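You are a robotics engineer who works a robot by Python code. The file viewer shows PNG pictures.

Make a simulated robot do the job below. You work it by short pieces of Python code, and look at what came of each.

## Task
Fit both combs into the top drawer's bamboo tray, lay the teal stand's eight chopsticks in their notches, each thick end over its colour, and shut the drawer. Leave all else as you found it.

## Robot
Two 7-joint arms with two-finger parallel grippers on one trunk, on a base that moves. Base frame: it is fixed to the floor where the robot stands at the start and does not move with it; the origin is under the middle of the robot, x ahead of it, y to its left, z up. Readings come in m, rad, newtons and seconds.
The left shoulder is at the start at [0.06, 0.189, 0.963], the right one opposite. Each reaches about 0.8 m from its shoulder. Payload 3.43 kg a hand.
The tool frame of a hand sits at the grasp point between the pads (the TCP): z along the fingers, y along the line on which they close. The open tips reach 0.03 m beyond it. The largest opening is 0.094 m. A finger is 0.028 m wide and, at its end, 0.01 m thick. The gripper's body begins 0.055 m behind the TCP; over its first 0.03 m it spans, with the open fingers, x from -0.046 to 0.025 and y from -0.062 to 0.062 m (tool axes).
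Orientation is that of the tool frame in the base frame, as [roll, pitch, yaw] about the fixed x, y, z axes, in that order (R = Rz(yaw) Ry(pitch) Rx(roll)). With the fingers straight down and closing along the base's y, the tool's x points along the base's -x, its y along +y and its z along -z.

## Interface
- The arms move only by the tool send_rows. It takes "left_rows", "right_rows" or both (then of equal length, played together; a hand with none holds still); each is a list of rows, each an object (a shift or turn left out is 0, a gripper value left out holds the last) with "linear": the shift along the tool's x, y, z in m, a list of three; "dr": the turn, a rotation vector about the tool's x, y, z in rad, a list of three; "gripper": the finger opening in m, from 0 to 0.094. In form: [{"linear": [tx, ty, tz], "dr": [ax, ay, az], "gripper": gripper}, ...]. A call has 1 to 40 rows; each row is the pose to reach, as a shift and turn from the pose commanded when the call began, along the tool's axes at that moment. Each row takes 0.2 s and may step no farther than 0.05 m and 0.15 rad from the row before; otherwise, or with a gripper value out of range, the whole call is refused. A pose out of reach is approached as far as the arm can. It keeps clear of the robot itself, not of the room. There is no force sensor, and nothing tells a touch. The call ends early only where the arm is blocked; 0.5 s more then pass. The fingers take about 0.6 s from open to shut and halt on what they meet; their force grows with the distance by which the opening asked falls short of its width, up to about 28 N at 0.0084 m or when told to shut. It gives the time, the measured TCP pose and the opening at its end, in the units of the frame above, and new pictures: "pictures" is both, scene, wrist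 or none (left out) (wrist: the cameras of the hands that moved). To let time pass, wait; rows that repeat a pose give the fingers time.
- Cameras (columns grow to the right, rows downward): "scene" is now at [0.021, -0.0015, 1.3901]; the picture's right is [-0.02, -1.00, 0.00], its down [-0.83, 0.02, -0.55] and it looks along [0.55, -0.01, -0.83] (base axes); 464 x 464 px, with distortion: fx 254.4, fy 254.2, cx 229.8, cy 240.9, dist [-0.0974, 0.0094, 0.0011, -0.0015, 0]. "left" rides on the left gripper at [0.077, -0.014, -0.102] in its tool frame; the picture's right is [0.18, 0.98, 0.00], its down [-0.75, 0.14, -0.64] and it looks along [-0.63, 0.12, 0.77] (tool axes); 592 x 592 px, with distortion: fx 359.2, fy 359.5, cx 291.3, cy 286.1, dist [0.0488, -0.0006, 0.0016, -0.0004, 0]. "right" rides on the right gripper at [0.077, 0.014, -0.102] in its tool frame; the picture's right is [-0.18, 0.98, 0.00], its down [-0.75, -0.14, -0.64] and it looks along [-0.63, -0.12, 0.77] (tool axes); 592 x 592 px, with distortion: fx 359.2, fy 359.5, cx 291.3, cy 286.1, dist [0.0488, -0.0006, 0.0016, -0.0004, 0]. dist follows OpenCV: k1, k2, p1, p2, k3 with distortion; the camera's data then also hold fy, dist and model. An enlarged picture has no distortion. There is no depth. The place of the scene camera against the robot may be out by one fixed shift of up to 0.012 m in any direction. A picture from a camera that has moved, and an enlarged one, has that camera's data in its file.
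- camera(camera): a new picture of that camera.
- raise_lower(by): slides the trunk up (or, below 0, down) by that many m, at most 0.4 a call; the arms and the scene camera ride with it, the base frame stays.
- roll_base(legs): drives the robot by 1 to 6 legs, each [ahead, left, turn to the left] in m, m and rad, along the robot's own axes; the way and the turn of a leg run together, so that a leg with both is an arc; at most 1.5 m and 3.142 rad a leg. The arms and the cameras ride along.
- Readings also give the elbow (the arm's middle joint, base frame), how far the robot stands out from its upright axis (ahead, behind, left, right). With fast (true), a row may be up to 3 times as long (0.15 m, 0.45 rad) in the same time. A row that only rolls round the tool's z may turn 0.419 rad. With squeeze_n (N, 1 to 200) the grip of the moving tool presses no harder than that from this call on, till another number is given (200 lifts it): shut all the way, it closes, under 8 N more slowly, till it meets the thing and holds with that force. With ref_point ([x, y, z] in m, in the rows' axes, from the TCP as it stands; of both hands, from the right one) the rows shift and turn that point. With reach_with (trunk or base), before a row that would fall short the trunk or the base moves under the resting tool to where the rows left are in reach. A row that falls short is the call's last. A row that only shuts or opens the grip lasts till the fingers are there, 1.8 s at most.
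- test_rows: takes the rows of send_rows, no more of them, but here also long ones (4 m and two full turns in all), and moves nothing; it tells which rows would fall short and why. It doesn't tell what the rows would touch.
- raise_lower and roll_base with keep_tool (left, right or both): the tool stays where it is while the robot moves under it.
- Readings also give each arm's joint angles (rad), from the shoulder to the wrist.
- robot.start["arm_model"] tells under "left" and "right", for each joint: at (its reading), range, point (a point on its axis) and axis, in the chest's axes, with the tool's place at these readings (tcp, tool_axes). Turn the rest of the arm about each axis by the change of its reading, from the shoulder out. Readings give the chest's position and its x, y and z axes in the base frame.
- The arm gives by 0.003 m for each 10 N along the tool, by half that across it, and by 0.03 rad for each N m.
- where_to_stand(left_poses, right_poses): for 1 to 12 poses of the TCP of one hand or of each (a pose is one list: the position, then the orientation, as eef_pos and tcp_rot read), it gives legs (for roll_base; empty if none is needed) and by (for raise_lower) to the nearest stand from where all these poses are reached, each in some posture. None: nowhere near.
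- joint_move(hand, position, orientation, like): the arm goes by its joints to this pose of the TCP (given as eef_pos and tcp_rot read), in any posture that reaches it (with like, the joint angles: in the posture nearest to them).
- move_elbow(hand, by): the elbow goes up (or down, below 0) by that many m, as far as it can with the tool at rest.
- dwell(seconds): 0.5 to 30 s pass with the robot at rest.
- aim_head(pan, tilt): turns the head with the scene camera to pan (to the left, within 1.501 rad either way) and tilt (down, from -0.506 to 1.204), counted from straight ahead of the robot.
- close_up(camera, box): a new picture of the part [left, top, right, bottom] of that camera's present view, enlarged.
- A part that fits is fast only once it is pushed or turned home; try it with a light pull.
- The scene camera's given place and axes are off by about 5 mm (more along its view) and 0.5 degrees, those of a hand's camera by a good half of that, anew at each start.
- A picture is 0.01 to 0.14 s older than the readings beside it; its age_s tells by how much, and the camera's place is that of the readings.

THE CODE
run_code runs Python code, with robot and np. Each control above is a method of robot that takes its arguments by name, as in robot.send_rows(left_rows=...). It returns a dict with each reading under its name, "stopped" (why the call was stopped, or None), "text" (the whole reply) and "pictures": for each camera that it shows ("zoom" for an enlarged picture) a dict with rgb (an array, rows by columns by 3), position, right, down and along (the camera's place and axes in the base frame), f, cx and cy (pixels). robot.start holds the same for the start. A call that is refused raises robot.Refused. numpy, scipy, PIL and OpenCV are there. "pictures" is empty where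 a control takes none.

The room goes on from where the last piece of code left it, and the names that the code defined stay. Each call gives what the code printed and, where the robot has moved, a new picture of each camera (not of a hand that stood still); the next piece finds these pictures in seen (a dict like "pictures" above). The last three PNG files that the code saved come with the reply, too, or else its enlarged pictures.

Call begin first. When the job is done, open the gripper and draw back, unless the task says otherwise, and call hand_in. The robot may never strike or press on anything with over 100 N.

Request:
begin()

```text
The code runs in /workdir/runs/start0.
clock: 0.0
left_eef_pos: [0.4604, 0.2655, 0.8991]
left_tcp_rot: [3.141, -0.002, -3.141]
left_gripper_width: 0.0939
left_joint angles: [0.188, 0.358, 0.164, 1.66, 0.0, 0.96, -0.188]
left_elbow: [0.2192, 0.2184, 1.2332]
right_eef_pos: [0.3177, -0.1462, 0.9008]
right_tcp_rot: [3.141, -0.002, 3.141]
right_gripper_width: 0.0941
right_joint angles: [-0.162, -0.099, 0.258, 2.192, 0.0, 0.791, 0.162]
right_elbow: [0.105, -0.1797, 1.2725]
trunk travel left (down, up): [-0.535, 0.455]
robot x, y, heading: [-0.0017, -0.0002, 0.002]
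stands out: [0.506, 0.23, 0.328, 0.264]
chest position: [0.002, -0.0, 0.9635]
chest axes: [[1.0, 0.0, -0.0011], [0.0, 1.0, -0.0003], [0.0011, 0.0003, 1.0]]
head pan, tilt: [-0.024, 0.983]
at 0 s; pictures: scene, right, left
```

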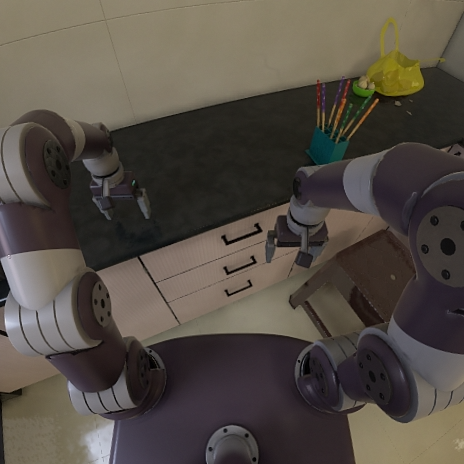

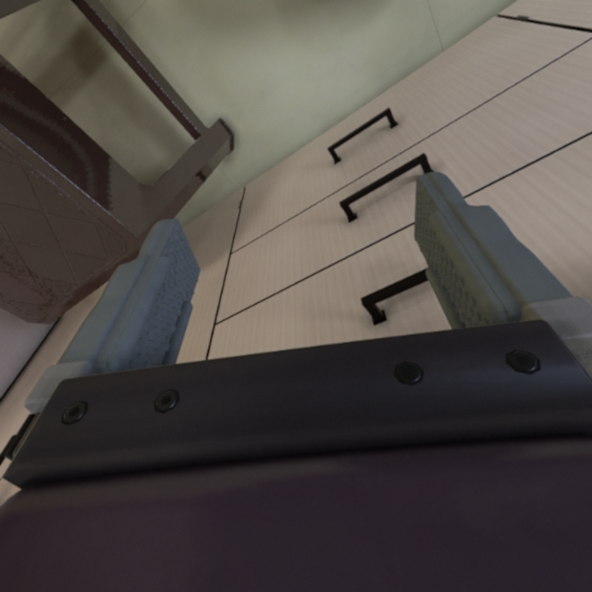

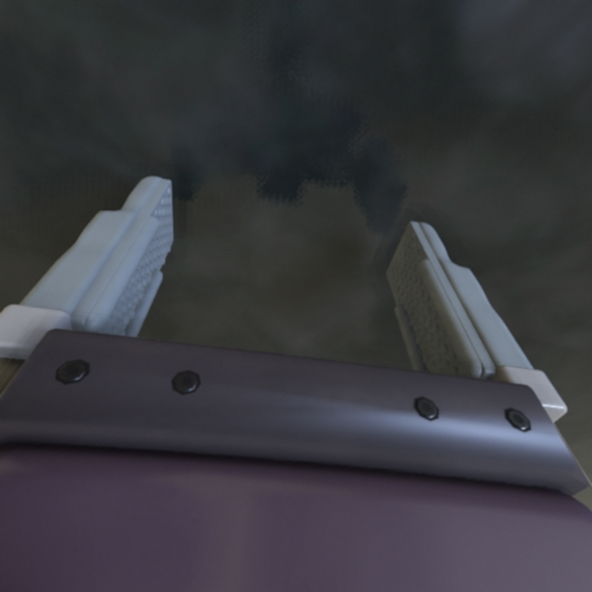

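```python
import json
from PIL import Image
print({k:v for k,v in robot.start.items() if k not in ('pictures','text')})
print({k:v for k,v in robot.start['pictures']['scene'].items() if k!='rgb'})
r=robot.close_up(camera='scene',box=[280,60,420,200])
print(r['text'])
print({k:v for k,v in r['pictures']['zoom'].items() if k!='rgb'}, r['pictures']['zoom']['rgb'].shape)
r=robot.close_up(camera='scene',box=[130,160,400,360])
```

```text
{'stopped': None, 'clock': 0.0, 'left_eef_pos': [0.4604, 0.2655, 0.8991], 'left_tcp_rot': [3.141, -0.002, -3.141], 'left_gripper_width': 0.0939, 'left_joint angles': [0.188, 0.358, 0.164, 1.66, 0.0, 0.96, -0.188], 'left_elbow': [0.2192, 0.2184, 1.2332], 'right_eef_pos': [0.3177, -0.1462, 0.9008], 'right_tcp_rot': [3.141, -0.002, 3.141], 'right_gripper_width': 0.0941, 'right_joint angles': [-0.162, -0.099, 0.258, 2.192, 0.0, 0.791, 0.162], 'right_elbow': [0.105, -0.1797, 1.2725], 'trunk travel left (down, up)': [-0.535, 0.455], 'robot x, y, heading': [-0.0017, -0.0002, 0.002], 'stands out': [0.506, 0.23, 0.328, 0.264], 'chest position': [0.002, -0.0, 0.9635], 'chest axes': [[1.0, 0.0, -0.0011], [0.0, 1.0, -0.0003], [0.0011, 0.0003, 1.0]], 'head pan, tilt': [-0.024, 0.983], 'arm_model': {'left': {'at': [0.18919, 0.35744, 0.16476, 1.65928, 0.0, 0.96011, -0.18919], 'range': [[-2.25147, 2.25147], [-0.31416, 2.70526], [-0.45379, 1.65806], [0.03491, 2.56563], [-2.86234, 2.86234], [-2.00713, 0.95993], [-3.00197, 3.00197]], 'point': [[0.059, 0.1886, -0.0995], [0.0589, 0.1885, 0.0005], [0.1133, 0.199, 0.1493], [0.2205, 0.2195, 0.2697], [0.3097, 0.2365, 0.2486], [0.4578, 0.2649, 0.1433], [0.4578, 0.2649, 0.0733]], 'axis': [[-0.0011, -0.0003, 1.0], [-0.188, 0.9822, 0.0001], [-0.188, 0.9822, 0.0001], [-0.188, 0.9822, 0.0001], [-0.8052, -0.1542, 0.5726],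 [-0.188, 0.9822, 0.0001], [-0.0011, -0.0003, 1.0]], 'slides': [False, False, False, False, False, False, False], 'tcp': [0.458, 0.265, -0.0617], 'tool_axes': [[-1.0, 0.0, -0.0011], [0.0, 1.0, 0.0003], [0.0011, 0.0003, -1.0]]}, 'right': {'at': [-0.16232, -0.09966, 0.25848, 2.19178, -0.00017, 0.79098, 0.16232], 'range': [[-2.25147, 2.25147], [-0.31416, 2.70526], [-0.45379, 1.65806], [0.03491, 2.56563], [-2.86234, 2.86234], [-2.00713, 0.95993], [-3.00197, 3.00197]], 'point': [[0.059, -0.1891, -0.0996], [0.0589, -0.1891, 0.0004], [0.0431, -0.1917, 0.1584], [0.1015, -0.1822, 0.3097], [0.1864, -0.1683, 0.2736], [0.3156, -0.1471, 0.1445], [0.3157, -0.1471, 0.0745]], 'axis': [[0.0011, 0.0003, -1.0], [-0.1616, 0.9869, 0.0001], [-0.1616, 0.9869, 0.0001], [-0.1616, 0.9869, 0.0001], [0.7025, 0.1151, -0.7023], [-0.1617, 0.9868, 0.0], [0.0011, 0.0002, -1.0]], 'slides': [False, False, False, False, False, False, False], 'tcp': [0.3158, -0.147, -0.0605], 'tool_axes': [[-1.0, -0.0001, -0.0011], [-0.0001, 1.0, 0.0002], [0.0011, 0.0002, -1.0]]}}}
{'position': array([ 0.021 , -0.0015,  1.3901]), 'right': array([-2.410e-02, -9.997e-01,  3.000e-04]), 'down': array([-0.8324,  0.0199, -0.5539]), 'along': array([ 0.5537, -0.0136, -0.8326]), 'f': 254.4, 'cx': 229.8, 'cy': 240.9, 'fy': 254.2, 'dist': array([-0.0974,  0.0094,  0.0011, -0.0015,  0.    ]), 'model': 'radial', 'age_s': 0.034}
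2.79 times; it has an f, cx and cy of its own
{'position': array([ 0.021 , -0.0015,  1.3901]), 'right': array([-2.410e-02, -9.997e-01,  3.000e-04]), 'down': array([-0.8324,  0.0199, -0.5539]), 'along': array([ 0.5537, -0.0136, -0.8326]), 'f': 709.1, 'cx': -141.3, 'cy': 577.3, 'age_s': 0.034} (464, 464, 3)
at 0 s; pictures: 002_zoom.png, 003_zoom.png
```

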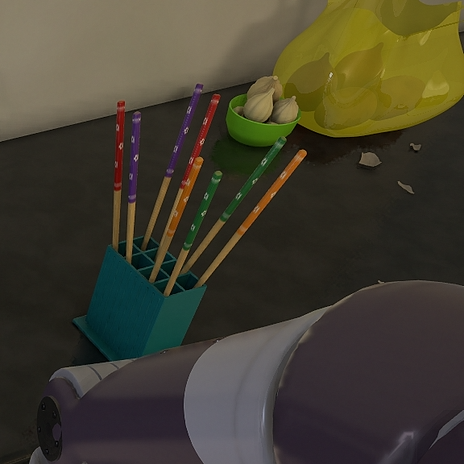

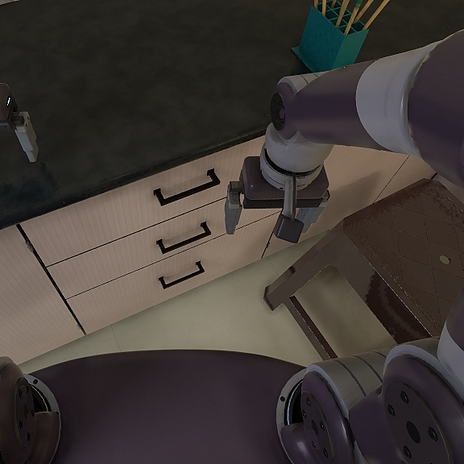

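```python
import cv2
PICS={}
def save(img,name,scale=1):
    if scale!=1: img=cv2.resize(img,None,fx=scale,fy=scale,interpolation=cv2.INTER_CUBIC)
    Image.fromarray(img).save(name)
ims=[]
for pan,tilt in [(0.9,0.7),(0,0.6),(-0.9,0.7),(-1.3,1.1)]:
    r=robot.aim_head(pan=pan,tilt=tilt)
    ims.append(r['pictures']['scene']['rgb'])
    PICS[(pan,tilt)]=r['pictures']['scene']
save(np.vstack([np.hstack(ims[:2]),np.hstack(ims[2:])]),'look.png',1.3)
r=robot.aim_head(pan=-0.024,tilt=0.983)
print(r['text'])
```

```text
clock: 7.9
left_eef_pos: [0.4605, 0.2655, 0.8991]
left_tcp_rot: [3.141, -0.002, -3.141]
left_gripper_width: 0.0939
left_joint angles: [0.188, 0.358, 0.164, 1.658, 0.0, 0.962, -0.188]
left_elbow: [0.2192, 0.2184, 1.2332]
right_eef_pos: [0.3178, -0.1459, 0.9011]
right_tcp_rot: [3.141, -0.002, 3.141]
right_gripper_width: 0.0941
right_joint angles: [-0.164, -0.099, 0.258, 2.19, 0.0, 0.794, 0.164]
right_elbow: [0.105, -0.1797, 1.2725]
trunk travel left (down, up): [-0.535, 0.455]
robot x, y, heading: [-0.0017, -0.0002, 0.002]
stands out: [0.507, 0.23, 0.328, 0.264]
chest position: [0.002, -0.0, 0.9635]
chest axes: [[1.0, 0.0, -0.0011], [0.0, 1.0, -0.0003], [0.0011, 0.0003, 1.0]]
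head pan, tilt: [-0.026, 0.984]
at 8 s; pictures: scene, look.png
```

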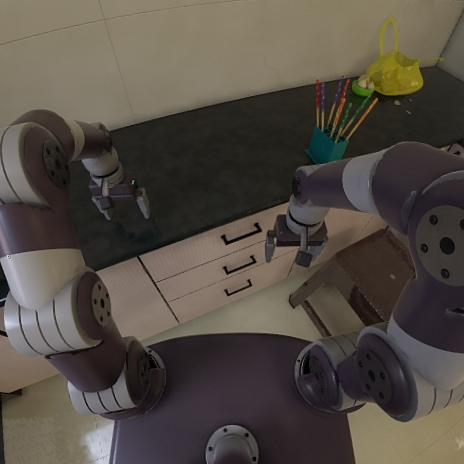

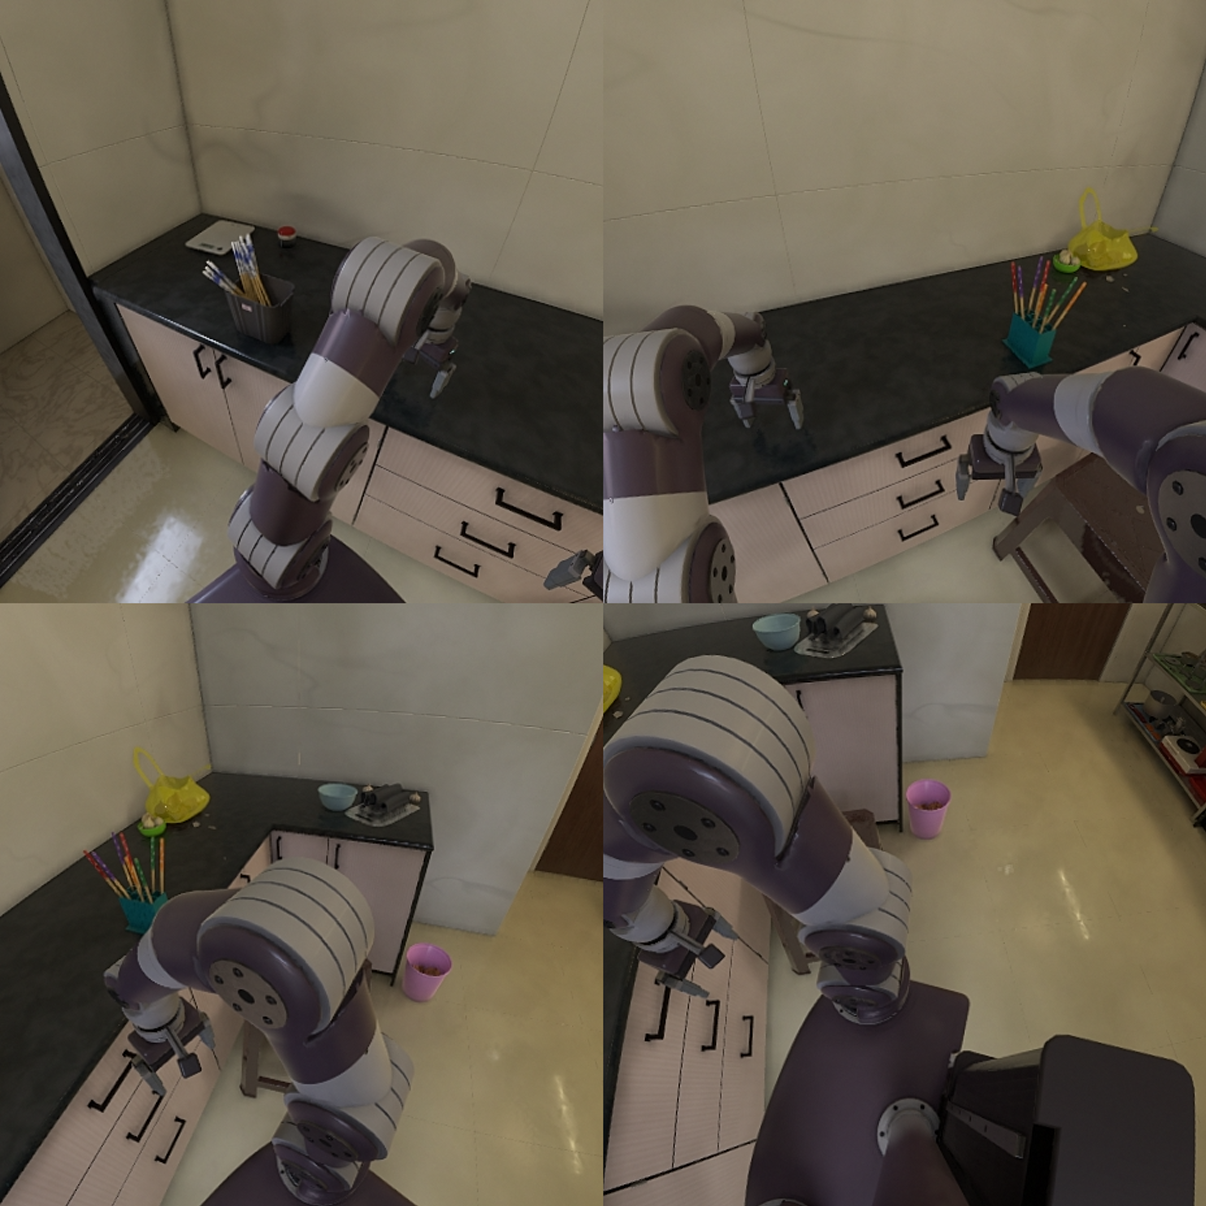

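```python
from scipy.spatial.transform import Rotation as Rot
np.set_printoptions(precision=4,suppress=True,linewidth=160)
def Kd(p):
    K=np.array([[p['f'],0,p['cx']],[0,p.get('fy',p['f']),p['cy']],[0,0,1.]])
    d=np.array(p['dist'],float) if 'dist' in p and p['dist'] is not None else np.zeros(5)
    return K,d
def camR(p):
    R=np.stack([p['right'],p['down'],p['along']],1).astype(float)
    u,s,vt=np.linalg.svd(R); return u@vt
def ray(p,u,v):
    K,d=Kd(p)
    x=cv2.undistortPointsIter(np.array([[[u,v]]],float),K,d,None,None,(3,50,1e-9))[0,0]
    w=camR(p)@np.array([x[0],x[1],1.]); return np.array(p['position'],float),w/np.linalg.norm(w)
def onz(p,u,v,z):
    o,w=ray(p,u,v); return o+w*(z-o[2])/w[2]
def onplane(p,u,v,p0,n):
    o,w=ray(p,u,v); return o+w*((np.array(p0)-o)@n)/(w@n)
def proj(p,X):
    K,d=Kd(p); X=np.atleast_2d(X).astype(float)
    Xc=(X-p['position'])@camR(p)
    return cv2.projectPoints(Xc,np.zeros(3),np.zeros(3),K,d)[0][:,0]
def tri(*obs):
    A=np.zeros((3,3));b=np.zeros(3);rs=[]
    for p,u,v in obs:
        o,w=ray(p,u,v);M=np.eye(3)-np.outer(w,w);A+=M;b+=M@o;rs.append((o,M))
    X=np.linalg.solve(A,b)
    return X,np.array([np.linalg.norm(M@(X-o)) for o,M in rs])
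S=robot.start['pictures']['scene'];Rr=robot.start['pictures']['right']
print(tri((S,225,243),(Rr,431,265)))
print('right post top handle',tri((S,258.5,230),(Rr,378,317)))
print('mid handle right',tri((S,254.5,262),(Rr,351,216)),'left',tri((S,227,273.5),(Rr,427,168)))
print('low handle right',tri((S,251,285),(Rr,336,159)),'left',tri((S,229,294),(Rr,392,123)))
print('stool foot',onz(S,291,302,0),onz(S,296,309,0))
z=robot.close_up(camera='scene',box=[200,200,300,300])['pictures']['zoom']
print({k:v for k,v in z.items() if k!='rgb'})
```

```text
(array([ 0.5372, -0.0014,  0.6221]), array([0.0128, 0.0128]))
right post top handle (array([ 0.4596, -0.0982,  0.7896]), array([0.0031, 0.0031]))
mid handle right (array([ 0.4571, -0.0995,  0.6125]), array([0.0082, 0.0082])) left (array([ 0.4371, -0.0009,  0.565 ]), array([0.0072, 0.0072]))
low handle right (array([ 0.4755, -0.1014,  0.3765]), array([0.0101, 0.0101])) left (array([ 0.4369, -0.0055,  0.3729]), array([0.0091, 0.0091]))
stool foot [ 0.5176 -0.3641  0.    ] [ 0.4754 -0.3865  0.    ]
{'position': array([ 0.0209, -0.0017,  1.3901]), 'right': array([-0.0264, -0.9997,  0.0003]), 'down': array([-0.8329,  0.0218, -0.5529]), 'along': array([ 0.5527, -0.0149, -0.8332]), 'f': 1164.0, 'cx': 137.5, 'cy': 189.7, 'age_s': 0.023}
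at 8 s; pictures: 010_zoom.png
```

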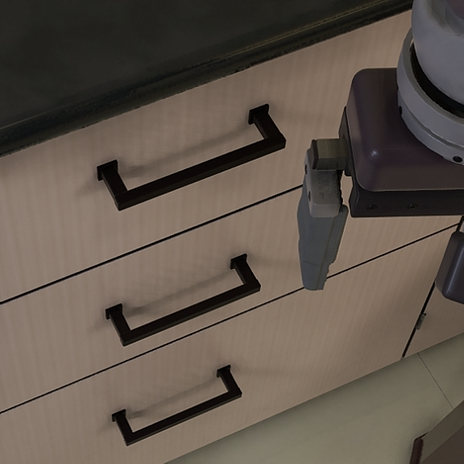

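```python
def grid(p,name,box=None,scale=2,step=50,gain=1.0,marks=None):
    img=p['rgb'] if isinstance(p,dict) else p
    H,W=img.shape[:2]
    if box is None: box=[0,0,W,H]
    l,t,r_,b=box
    im=img[t:b,l:r_]
    if gain!=1: im=(255*(im/255.)**(1/gain)).astype(np.uint8)
    im=cv2.resize(im,None,fx=scale,fy=scale,interpolation=cv2.INTER_CUBIC).copy()
    if step:
        ov=im.copy()
        for x in range(-(-l//step)*step,r_,step):
            X=int((x-l+0.5)*scale-0.5);cv2.line(ov,(X,0),(X,im.shape[0]),(0,255,255),1)
        for y in range(-(-t//step)*step,b,step):
            Y=int((y-t+0.5)*scale-0.5);cv2.line(ov,(0,Y),(im.shape[1],Y),(0,255,255),1)
        im=cv2.addWeighted(ov,0.3,im,0.7,0)
        for x in range(-(-l//step)*step,r_,step):
            cv2.putText(im,str(x),(int((x-l)*scale)+2,12),0,0.4,(255,255,0),1)
        for y in range(-(-t//step)*step,b,step):
            cv2.putText(im,str(y),(2,int((y-t)*scale)-2),0,0.4,(255,255,0),1)
    if marks is not None:
        for i,(u,v) in enumerate(marks):
            if abs(u)<1e4 and abs(v)<1e4:
                cv2.drawMarker(im,(int(round((u-l+0.5)*scale-0.5)),int(round((v-t+0.5)*scale-0.5))),(255,0,255),cv2.MARKER_CROSS,9,1)
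    if name: Image.fromarray(im).save(name)
    return im
def zoom(cam,box): return robot.close_up(camera=cam,box=[int(b) for b in box])['pictures']['zoom']
ZS=z
ZR=zoom('right',[300,80,550,330])
grid(ZS,'a.png');grid(ZR,'b.png',scale=1.5)
```

```text
at 8 s; pictures: a.png, b.png
```

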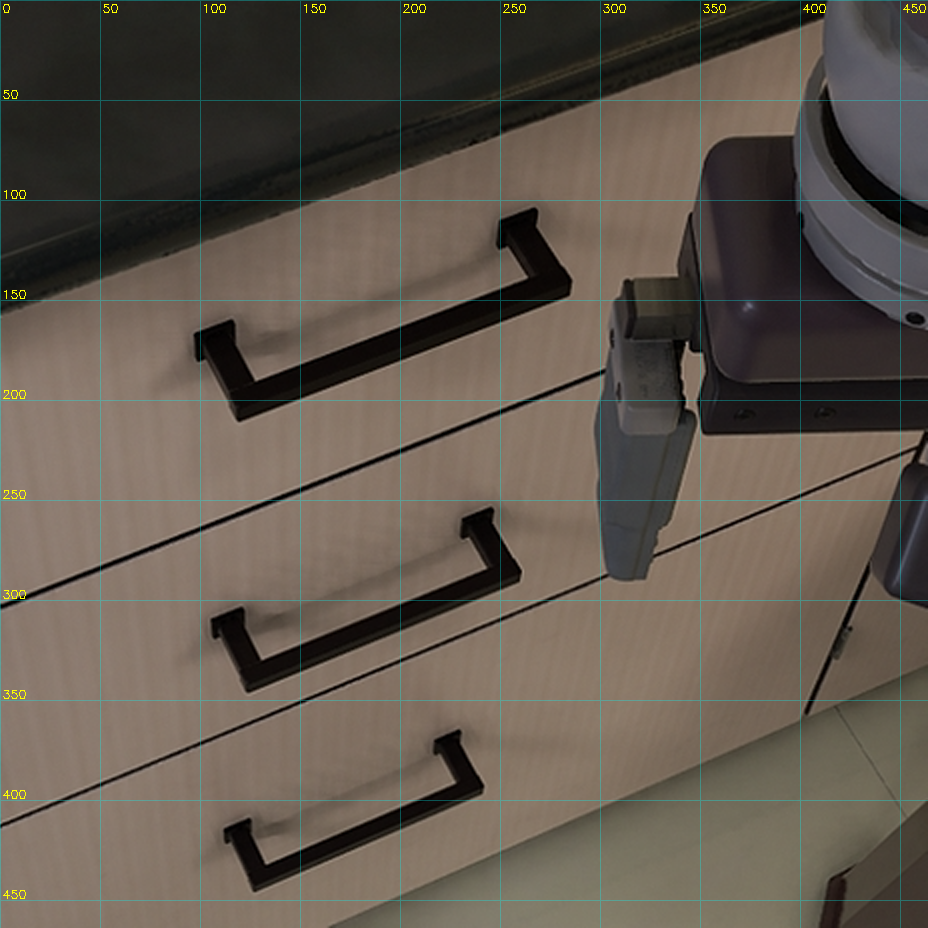

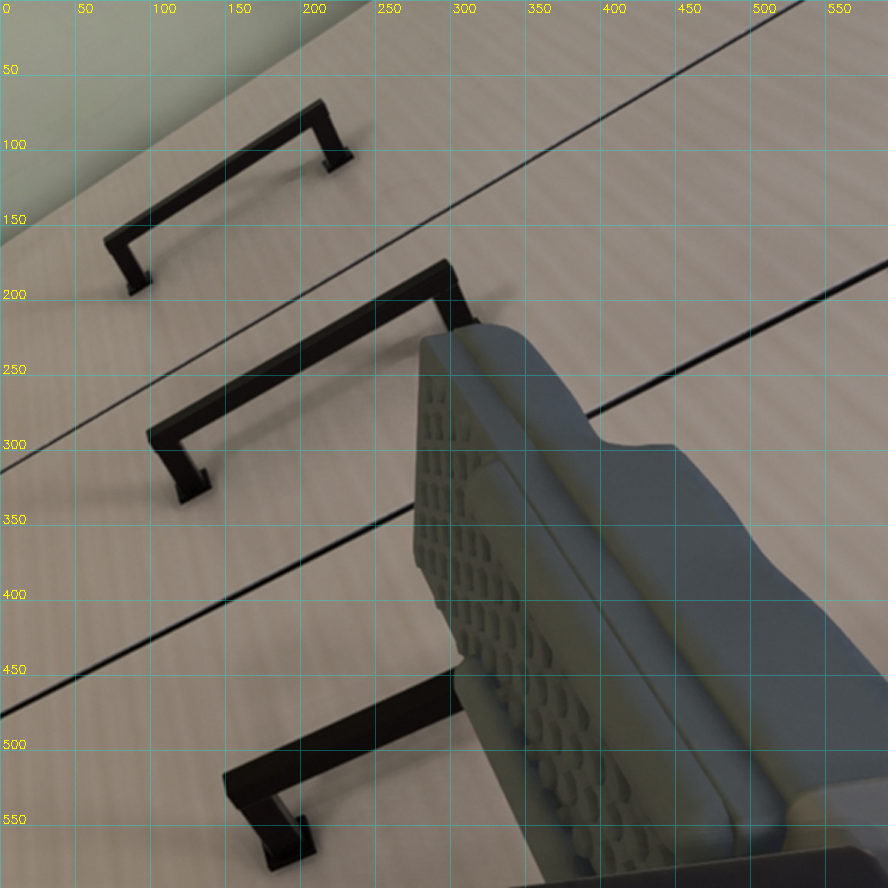

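```python
print('top R base',tri((ZS,258,115),(ZR,193,562)))
print('top R corner',tri((ZS,284,143),(ZR,151,521)))
print('mid R base',tri((ZS,238,262),(ZR,129,324)))
print('mid R corner',tri((ZS,259,288),(ZR,99,290)))
print('mid L corner',tri((ZS,124,343),(ZR,297,175)))
print('low R base',tri((ZS,223,371),(ZR,92,189)))
print('low L base',tri((ZS,118,415),(ZR,225,106)))
print('low R corner',tri((ZS,241,394),(ZR,71,160)))
print('low L corner',tri((ZS,127,443),(ZR,214,68)))
```

```text
top R base (array([ 0.4948, -0.0951,  0.7616]), array([0.0015, 0.0015]))
top R corner (array([ 0.4707, -0.1102,  0.7613]), array([0.002, 0.002]))
mid R base (array([ 0.4896, -0.0954,  0.5759]), array([0.0006, 0.0006]))
mid R corner (array([ 0.4646, -0.11  ,  0.5778]), array([0.0008, 0.0008]))
mid L corner (array([ 0.429 , -0.0019,  0.5577]), array([0.0008, 0.0008]))
low R base (array([ 0.4945, -0.0964,  0.3592]), array([0.0014, 0.0014]))
low L base (array([0.4566, 0.0054, 0.3473]), array([0.001, 0.001]))
low R corner (array([ 0.465 , -0.1102,  0.3723]), array([0.0019, 0.0019]))
low L corner (array([ 0.4289, -0.0023,  0.3471]), array([0.0015, 0.0015]))
at 8 s; pictures: none, as the robot has not moved
```

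```python
LAST=[robot.start]
def upd(r):
    if 'left_eef_pos' in r: LAST[0]=r
    if r.get('stopped'): print('STOPPED:',r['stopped'])
    return r
def pose(h,r=None):
    r=r or LAST[0]
    return np.array(r[h+'_eef_pos'],float),Rot.from_euler('xyz',r[h+'_tcp_rot']).as_matrix()
def st():
    r=LAST[0]
    for k in ['clock','left_eef_pos','left_tcp_rot','left_gripper_width','left_joint angles','right_eef_pos','right_tcp_rot','right_gripper_width','right_joint angles','right_elbow','robot x, y, heading','chest position','stands out']: print(k,r.get(k))
r=upd(robot.raise_lower(by=0.2));st()
r=upd(robot.aim_head(pan=-0.5,tilt=1.1));S2=r['pictures']['scene']
grid(S2,'a.png')
r=upd(robot.aim_head(pan=0.0,tilt=1.0));S3=r['pictures']['scene']
grid(S3,'b.png')
```

```text
clock 10.9
left_eef_pos [0.459, 0.2652, 1.099]
left_tcp_rot [3.141, -0.002, -3.141]
left_gripper_width 0.0939
left_joint angles [0.19, 0.365, 0.15, 1.665, 0.0, 0.963, -0.19]
right_eef_pos [0.3182, -0.1465, 1.101]
right_tcp_rot [3.141, -0.002, 3.141]
right_gripper_width 0.0941
right_joint angles [-0.162, -0.105, 0.264, 2.187, 0.0, 0.798, 0.162]
right_elbow [0.1009, -0.1805, 1.4696]
robot x, y, heading [-0.0017, -0.0002, 0.002]
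chest position [0.0004, 0.0, 1.1615]
stands out [0.507, 0.23, 0.328, 0.264]
at 14 s; pictures: scene, right, left, a.png, b.png
```

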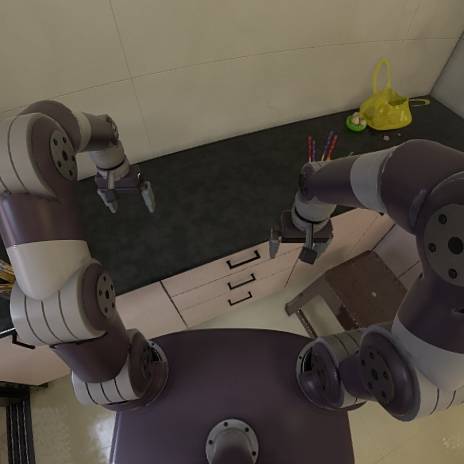

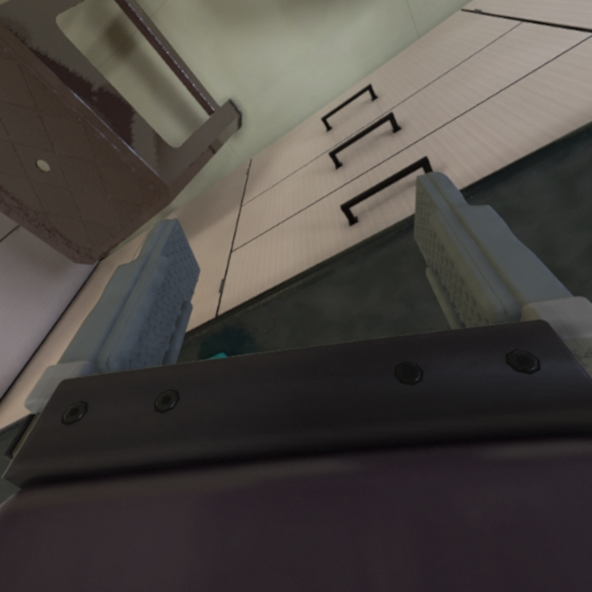

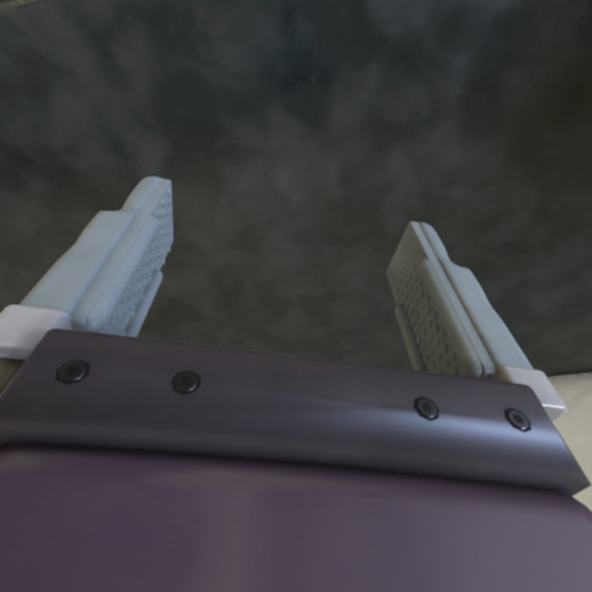

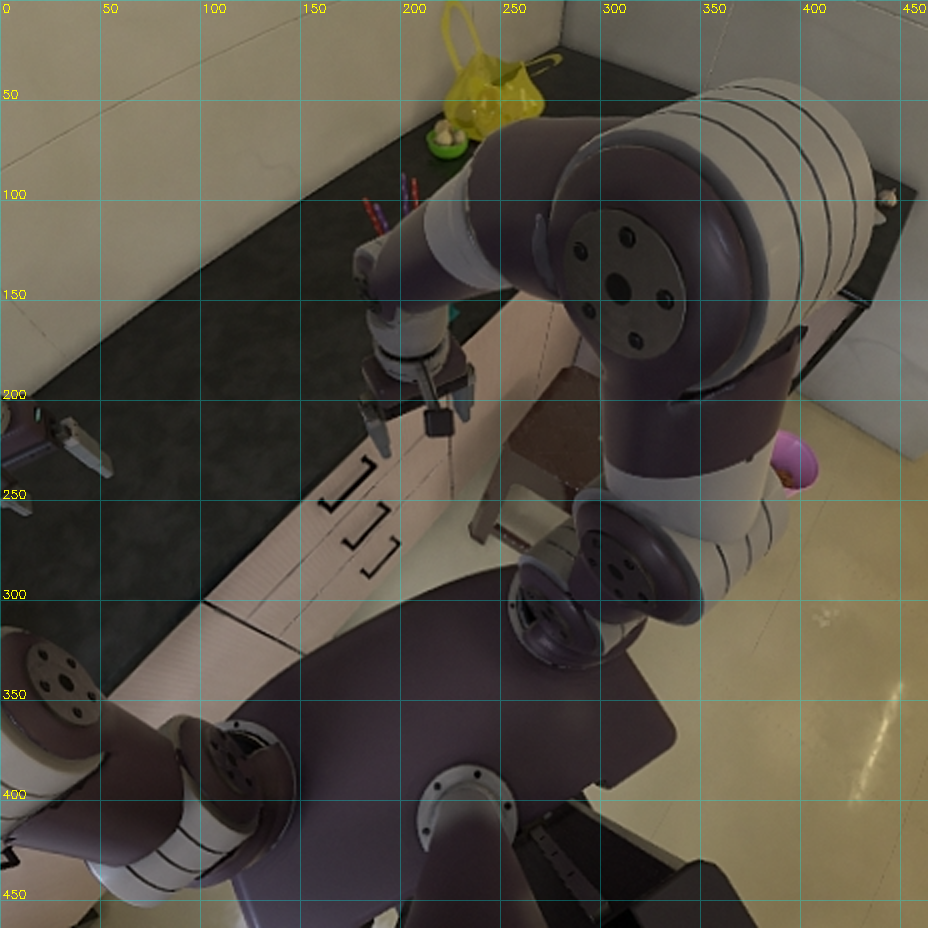

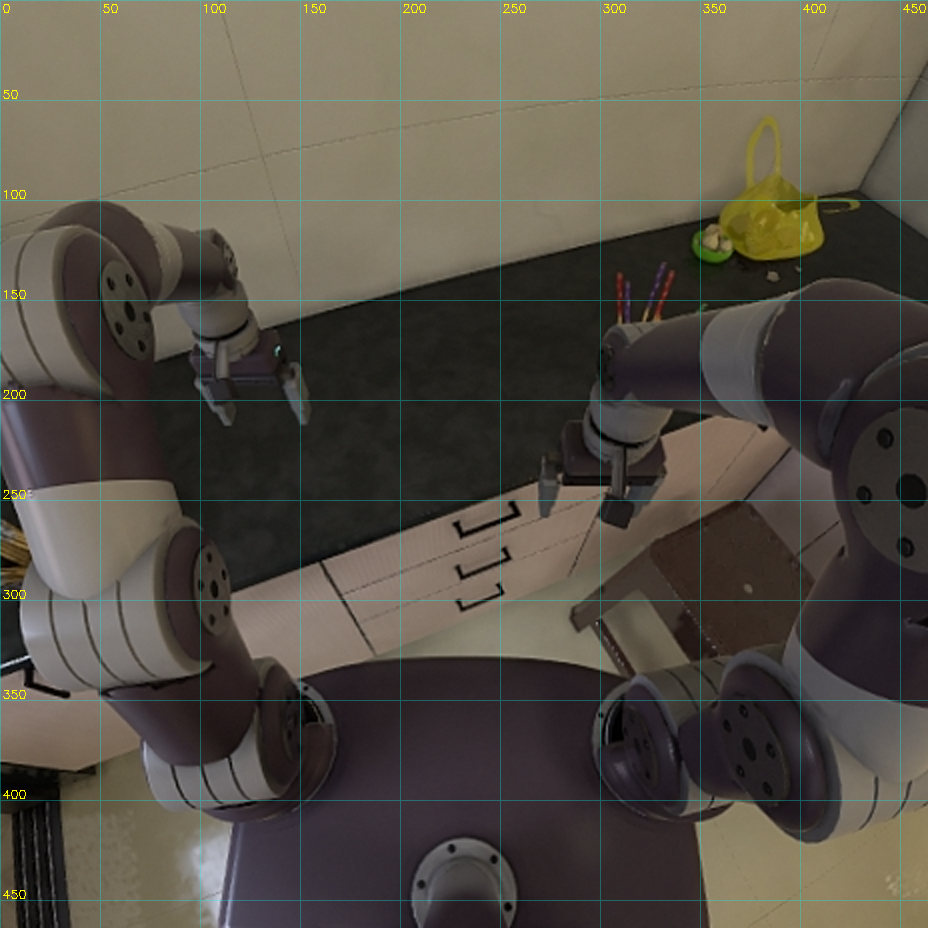

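```python
R1=seen['right']
TH=np.radians(18.3);P0=np.array([0.4756,-0.045,0]);
def Rz(a): return Rot.from_rotvec([0,0,a]).as_matrix()
def Ry(a): return Rot.from_rotvec([0,a,0]).as_matrix()
def Rx(a): return Rot.from_rotvec([a,0,0]).as_matrix()
RC=Rz(TH)
def toC(X): return (np.array(X)-P0)@RC
def frC(X): return np.array(X)@RC.T+P0
n=RC[:,0]
print('robot',toC([0,0,0]))
for nm,p,u,v in [('dr top L',S3,160,281),('dr1 bot L',S3,170,298),('dr2 bot L',S3,178,313),('bot L',S3,187,328),('dr1 botR',R1,231,251),('dr topR',R1,216,317),('dr2 botR',R1,241,205),('hR',R1,353,220),('hL',S3,229.5,262),('hR',S3,256,253)]:
    print(nm,toC(onplane(p,u,v,P0,n)))
X,e=tri((S3,325,273),(R1,171,193));print('stool top',toC(X),e)
X,e=tri((S3,374,294),(R1,43,165));print('stool dot',toC(X),e)
X,e=tri((S3,310,137),(S,318,81));print('chop',toC(X),e)
print('foot',toC(onz(S3,287,311,0)),toC(onz(R1,235,103,0)))
for u,v in [(325,273),(372,250),(360,328)]: print(toC(onz(S3,u,v,0.45)))
for z_ in [0.85]:
  print('wall',toC(onz(S3,150,159,z_)),toC(onz(S3,350,110,z_)),'edge',toC(onz(S3,120,294,z_)),toC(onz(S3,350,214,z_)),'stand',toC(onz(S,322,163,z_)))
print('chestfront',onz(S3,232,329,1.06))
AM=robot.start['arm_model']
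def fk(h,q):
    m=AM[h];R=np.eye(3);t=np.zeros(3);pts=[];axs=[]
    for i in range(7):
        p=np.array(m['point'][i]);a=np.array(m['axis'][i]);a=a/np.linalg.norm(a)
        pts.append(R@p+t);axs.append(R@a)
        Ri=Rot.from_rotvec(a*(q[i]-m['at'][i])).as_matrix()
        t=R@(p-Ri@p)+t;R=R@Ri
    return R@np.array(m['tcp'])+t,R@np.array(m['tool_axes']).T,np.array(pts),np.array(axs)
def chest(r=None):
    r=r or LAST[0];return np.array(r['chest position']),np.array(r['chest axes']).T
c,Rc=chest()
p,R,_,_=fk('right',LAST[0]['right_joint angles']);print(c+Rc@p,pose('right')[0])
```

```text
robot [-0.4374  0.1921  0.    ]
dr top L [0.     0.3051 0.7677]
dr1 bot L [0.     0.3043 0.5962]
dr2 bot L [0.     0.3071 0.393 ]
bot L [0.     0.3065 0.1006]
dr1 botR [-0.     -0.2619  0.7037]
dr topR [ 0.     -0.2615  0.8598]
dr2 botR [-0.     -0.2633  0.5384]
hR [ 0.     -0.0532  0.7783]
hL [-0.      0.0486  0.7587]
hR [ 0.     -0.0552  0.7683]
stool top [-0.0955 -0.3582  0.5755] [0.0077 0.0077]
stool dot [-0.2365 -0.6086  0.4525] [0.0022 0.0022]
chop [ 0.2051 -0.3048  1.0763] [0.0009 0.0009]
foot [-0.0687 -0.3142  0.    ] [-0.087  -0.2949  0.    ]
[-0.0547 -0.4356  0.45  ]
[-0.0194 -0.7519  0.45  ]
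[-0.3513 -0.4547  0.45  ]
wall [0.556  0.2378 0.85  ] [ 0.6485 -0.8777  0.85  ] edge [-0.0471  0.4209  0.85  ] [ 0.0037 -0.4356  0.85  ] stand [ 0.1093 -0.3287  0.85  ]
chestfront [ 0.1459 -0.0043  1.06  ]
[ 0.3163 -0.1471  1.1021] [ 0.3184 -0.1462  1.1011]
at 14 s; pictures: none, as the robot has not moved
```

```python
TH=np.radians(21.8);RC=Rz(TH);n=RC[:,0]
def base(): return np.array(LAST[0]['robot x, y, heading'],float)
def drive(u,v,dth=0,**kw):
    b=base();T=frC([u,v,0]);d=Rz(-b[2])@(T-np.array([b[0],b[1],0]))
    turn=TH+dth-b[2]
    legs=[[float(d[0]),float(d[1]),0.]]
    if abs(turn)>0.01: legs.append([0,0,float(turn)])
    r=upd(robot.roll_base(legs=legs,**kw));b=base();print('base C',toC([b[0],b[1],0]),np.degrees(b[2]-TH));return r
print(toC([0,0,0]))
r=drive(-0.70,0.10)
S4=r['pictures']['scene'];grid(S4,'a.png');st()
```

```text
[-0.4249  0.2184  0.    ]
base C [-0.6975  0.1027  0.    ] -0.2567869030810486
clock 16.9
left_eef_pos [0.1196, 0.2059, 1.0989]
left_tcp_rot [-3.141, -0.001, -2.763]
left_gripper_width 0.0939
left_joint angles [0.19, 0.363, 0.15, 1.665, 0.0, 0.963, -0.19]
right_eef_pos [0.1405, -0.2289, 1.0997]
right_tcp_rot [-3.14, -0.005, -2.762]
right_gripper_width 0.0941
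right_joint angles [-0.162, -0.103, 0.264, 2.185, 0.0, 0.798, 0.164]
right_elbow [-0.0451, -0.3412, 1.471]
robot x, y, heading [-0.2101, -0.2087, 0.376]
chest position [-0.2083, -0.2101, 1.1616]
stands out [0.507, 0.253, 0.328, 0.264]
at 17 s; pictures: scene, right, left, a.png
```

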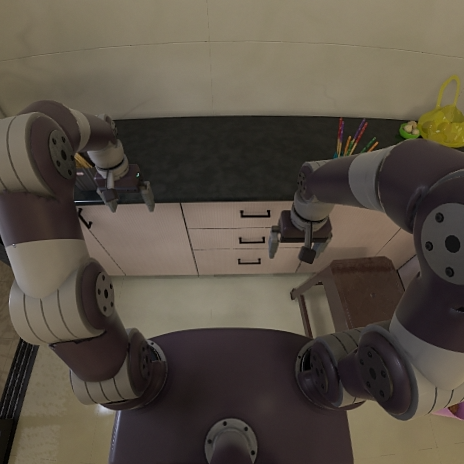

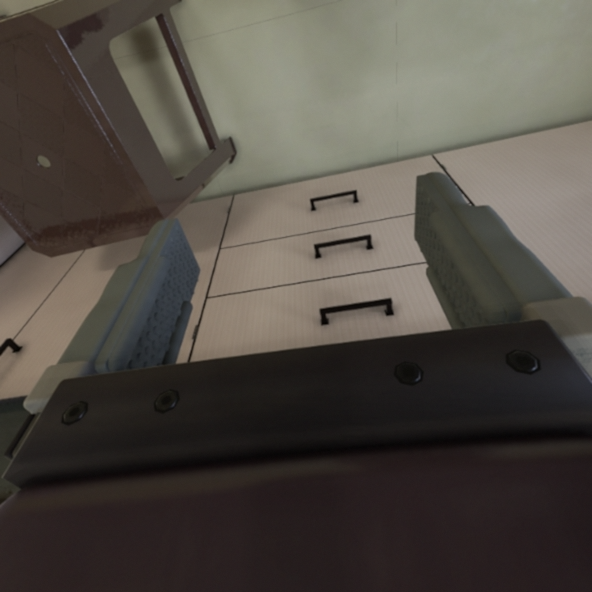

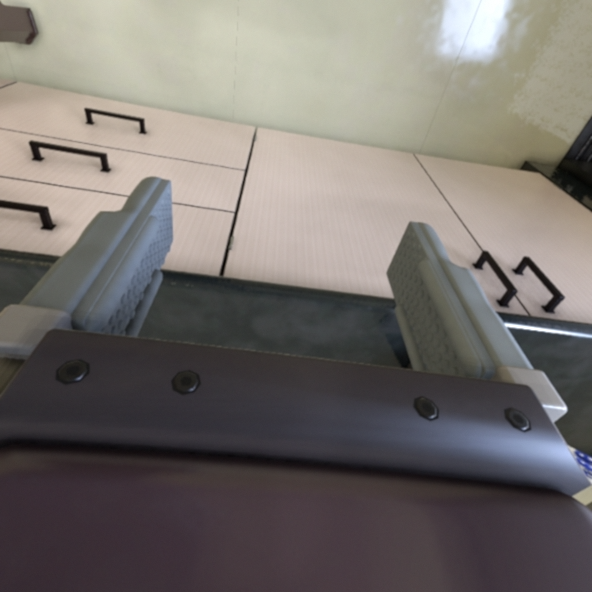

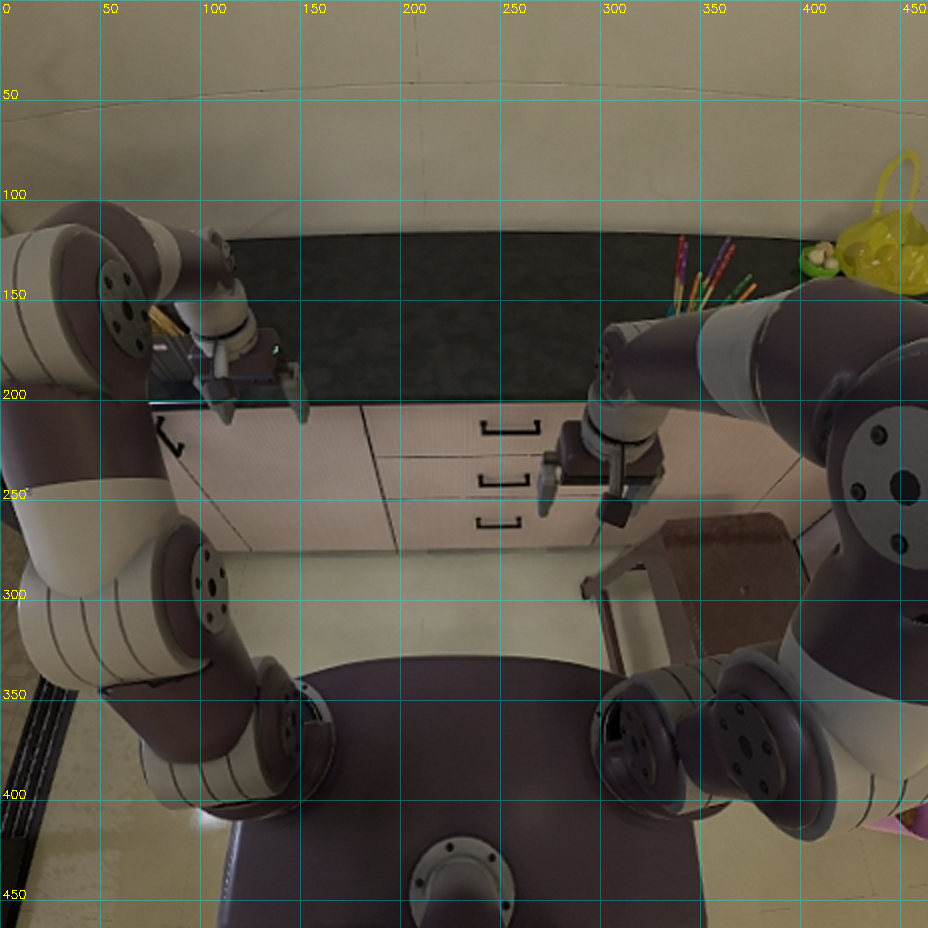

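```python
R4=seen['right'];L4=seen['left']
ZR4=zoom('right',[290,170,420,340]);ZL4=zoom('left',[0,90,170,260]);ZS4=zoom('scene',[225,195,305,275])
grid(ZR4,'a.png',scale=1.5);grid(ZL4,'b.png',scale=1.5);grid(ZS4,'c.png')
```

```text
at 17 s; pictures: a.png, b.png, c.png
```

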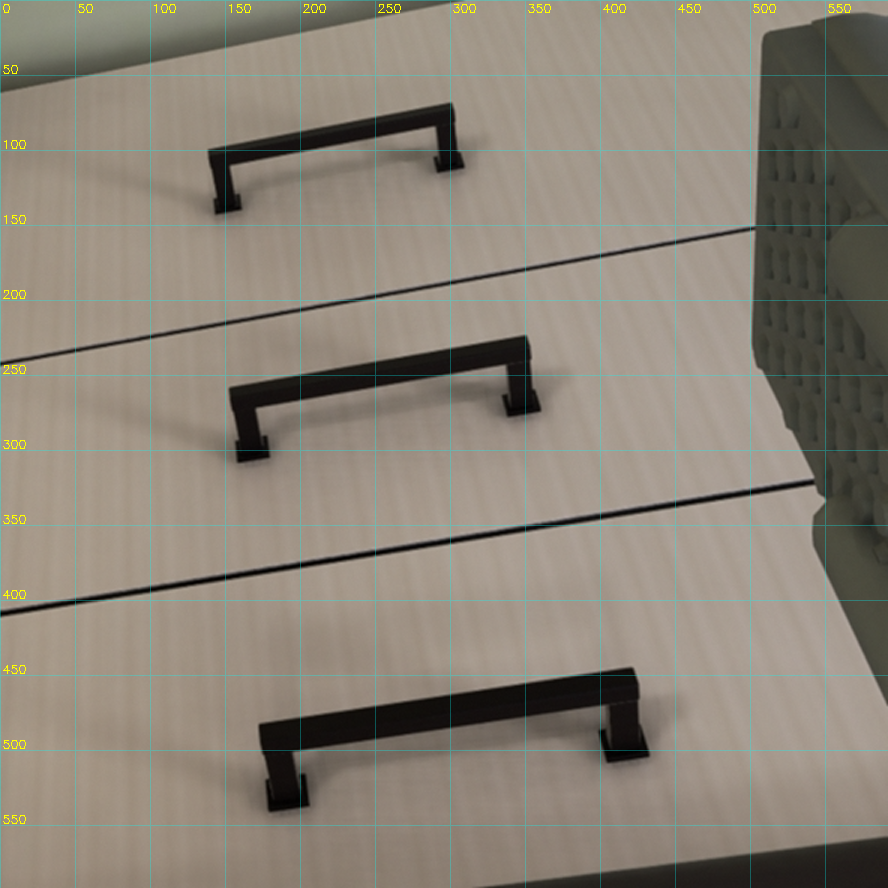

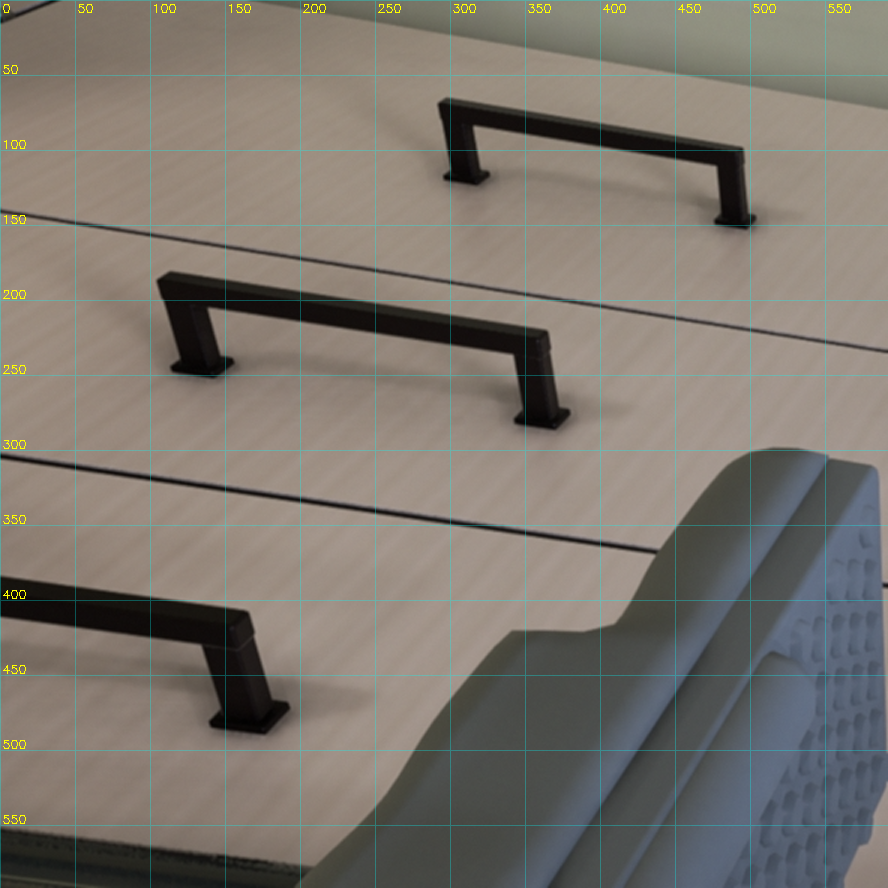

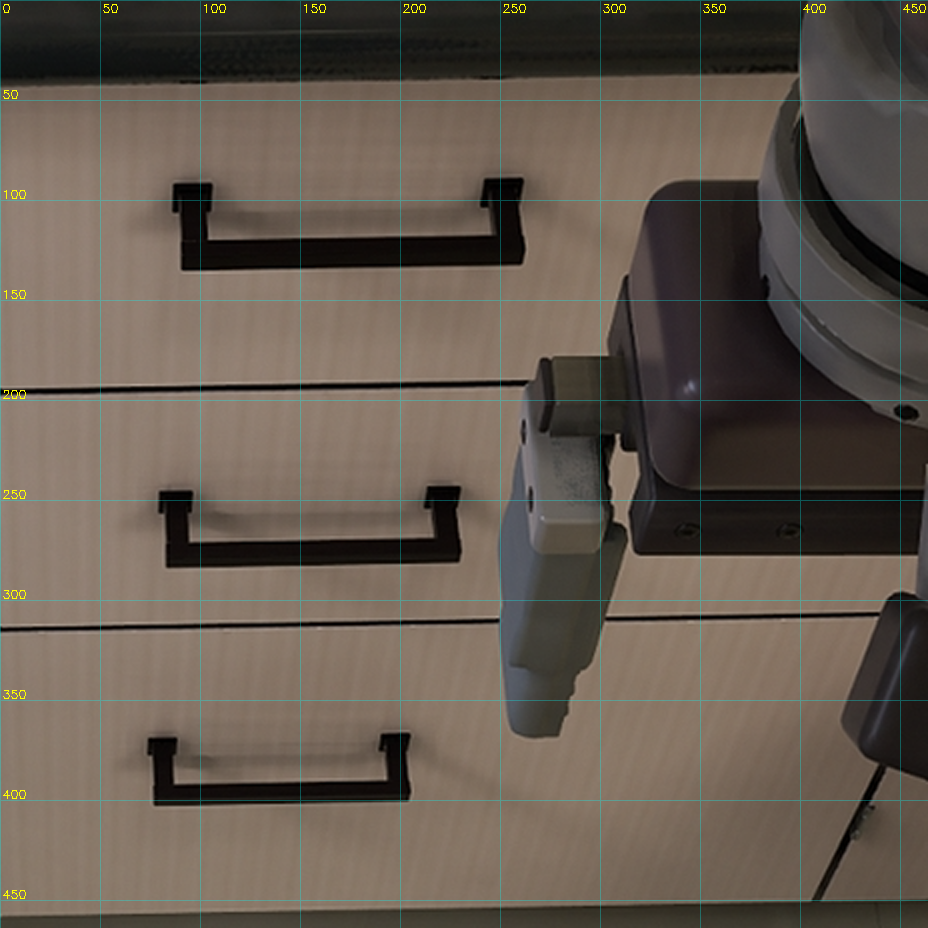

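```python
def triC(*o):
    X,e=tri(*o);return toC(X),e
print('topL base',triC((ZR4,416,496),(ZL4,166,477),(ZS4,96,99)),triC((ZR4,416,496),(ZL4,166,477)))
print('topR base',triC((ZR4,192,528),(ZS4,251,96),(ZR,193,562)))
print('topL bar corner',triC((ZR4,424,455),(ZL4,162,413),(ZS4,91,131)))
print('midL base',triC((ZR4,347,269),(ZL4,361,278),(ZS4,88,251)))
print('midR base',triC((ZR4,168,298),(ZL4,135,243),(ZS4,221,248)))
print('lowL base',triC((ZR4,299,108),(ZL4,490,146),(ZS4,81,373)))
print('lowR base',triC((ZR4,152,135),(ZL4,311,117),(ZS4,197,371)))
for p,pts in [(R4,[(208,297),(425,263)]),(L4,[(1,179),(234,212)]),(S4,[(188,228.5),(280,227)]),(S3,[(170,298),(295,249)])]:
    a,b=[toC(onz(p,u,v,0.66)) for u,v in pts];print(a,b,np.degrees(np.arctan2(b[0]-a[0],abs(b[1]-a[1]))*np.sign(a[1]-b[1])))
```

```text
topL base (array([0.0228, 0.0534, 0.7322]), array([0.0039, 0.0017, 0.0052])) (array([0.0212, 0.0568, 0.7345]), array([0.0007, 0.0007]))
topR base (array([ 0.0135, -0.0605,  0.745 ]), array([0.0021, 0.0057, 0.0044]))
topL bar corner (array([-0.0074,  0.0579,  0.7322]), array([0.0037, 0.0019, 0.0052]))
midL base (array([0.0238, 0.0526, 0.52  ]), array([0.0042, 0.0019, 0.0059]))
midR base (array([ 0.0265, -0.0649,  0.5189]), array([0.0044, 0.0012, 0.0055]))
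lowL base (array([0.0235, 0.0525, 0.294 ]), array([0.0042, 0.0028, 0.007 ]))
lowR base (array([ 0.0263, -0.065 ,  0.2928]), array([0.0047, 0.002 , 0.0066]))
[-0.0152 -0.2861  0.66  ] [-0.0211  0.1373  0.66  ] 0.800580988035462
[-0.     -0.0389  0.66  ] [-0.012  0.313  0.66 ] 1.953022164037575
[-0.0151  0.2875  0.66  ] [-0.0072 -0.1268  0.66  ] 1.0870486684218519
[-0.0087  0.2978  0.66  ] [ 0.0052 -0.2542  0.66  ] 1.4500928383396674
at 17 s; pictures: none, as the robot has not moved
```

```python
P0=frC([0.023,-0.003,0]);TH=np.radians(23.1);RC=Rz(TH);n=RC[:,0]
def poseC(h,r=None):
    p,R=pose(h,r);return toC(p),RC.T@R
def mkR(z,y=None,x=None):
    z=np.array(z,float);z/=np.linalg.norm(z)
    if y is not None:
        y=np.array(y,float);y-=z*(y@z);y/=np.linalg.norm(y);x=np.cross(y,z)
    else:
        x=np.array(x,float);x-=z*(x@z);x/=np.linalg.norm(x);y=np.cross(z,x)
    return np.stack([x,y,z],1)
DOWN=mkR([0,0,-1],y=[0,1,0])
def interp(p0,R0,wps,ds=0.035,da=0.12):
    out=[]
    for w in wps:
        p1=p0 if w[0] is None else np.array(w[0],float);R1_=R0 if w[1] is None else w[1]
        rv=Rot.from_matrix(R0.T@R1_).as_rotvec()
        roll=np.linalg.norm(rv[:2])<0.02 and np.linalg.norm(p1-p0)<1e-6
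        N=max(1,int(np.ceil(max(np.linalg.norm(p1-p0)/ds,np.linalg.norm(rv)/da)-1e-9)))
        for i in range(1,N+1):
            out.append((p0+(p1-p0)*i/N,R0@Rot.from_rotvec(rv*i/N).as_matrix()))
        p0,R0=p1,R1_
    return out
def torows(p0,R0,seq,grip=None):
    rows=[]
    for p,R in seq:
        row={'linear':[float(x) for x in R0.T@(p-p0)],'dr':[float(x) for x in Rot.from_matrix(R0.T@R).as_rotvec()]}
        if grip is not None: row['gripper']=float(grip)
        rows.append(row)
    return rows
def go(h,*wps,grip=None,ds=0.035,da=0.12,test=False,quiet=False,**kw):
    p0,R0=poseC(h);seq=interp(p0,R0,wps,ds,da)
    if test:
        k=max(1,int(np.ceil(len(seq)/40)));s=seq[::-1][::k][::-1]
        r=robot.test_rows(**{h+'_rows':torows(p0,R0,s)});print(r['text']);return r
    first=True
    while seq:
        # keep each call's turn well under pi
        m=0
        while m<min(40,len(seq)) and Rot.from_matrix(R0.T@seq[m][1]).magnitude()<2.6: m+=1
        r=upd(robot.send_rows(**{h+'_rows':torows(p0,R0,seq[:m],grip)},**kw))
        p0,R0=seq[m-1];seq=seq[m:]
        pm,Rm=poseC(h)
        if r.get('stopped') or np.linalg.norm(pm-p0)>0.012:
            print('short:',r['text'][:400]);break
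    if not quiet: print(h,'at',pm,'err',np.round((pm-p0)*1000,1),'deg',np.round(np.degrees(Rot.from_matrix(Rm@R0.T).as_rotvec()),2),'w',r[h+'_gripper_width'],'q',r[h+'_joint angles'],'trunk',r['chest position'][2])
    return r
def grip(h,w,**kw):
    r=upd(robot.send_rows(**{h+'_rows':[{'gripper':float(w)}]},**kw));print('width',r[h+'_gripper_width']);return r
def cam(c): return robot.camera(camera=c)['pictures'][c]
r=drive(-0.76,0.12)
r=upd(robot.raise_lower(by=-0.17))
print(poseC('right'),poseC('left'))
RH=mkR([1,0,0],y=[0,0,1])
RH2=mkR([1,0,0],y=[0,0,-1])
go('right',([-0.25,-0.05,0.85],mkR([1,0,-1],y=[0,1,0])),([-0.15,0,0.735],RH),test=True)
go('right',([-0.25,-0.05,0.85],mkR([1,0,-1],y=[0,1,0])),([-0.15,0,0.735],RH2),test=True)
```

```text
base C [-0.7591  0.1214  0.    ] 0.047494923285259165
(array([-0.4409, -0.0267,  0.932 ]), array([[-1.    , -0.0024, -0.001 ],
       [-0.0024,  1.    , -0.0006],
       [ 0.001 , -0.0006, -1.    ]])) (array([-0.2997,  0.3853,  0.9294]), array([[-1.    , -0.0004, -0.002 ],
       [-0.0004,  1.    ,  0.0004],
       [ 0.002 ,  0.0004, -1.    ]]))
right hand would fall short: row 6, 8, 9, 10, 11, 12, 13, 14, 15, 16, 17, 18, 19, 20, 21, 22 (row 6: joint 2 at its end (1 is at the shoulder); short by 0.005 m and 0.017 rad; another posture of the arm reaches the last pose; with reach_with the robot looks for a place from which the rows are in reach)
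right hand would fall short: row 6, 19, 20, 21, 22 (row 6: joint 2 at its end (1 is at the shoulder); short by 0.005 m and 0.017 rad; another posture of the arm reaches the last pose; with reach_with the robot looks for a place from which the rows are in reach)
at 21 s; pictures: scene, right, left
```

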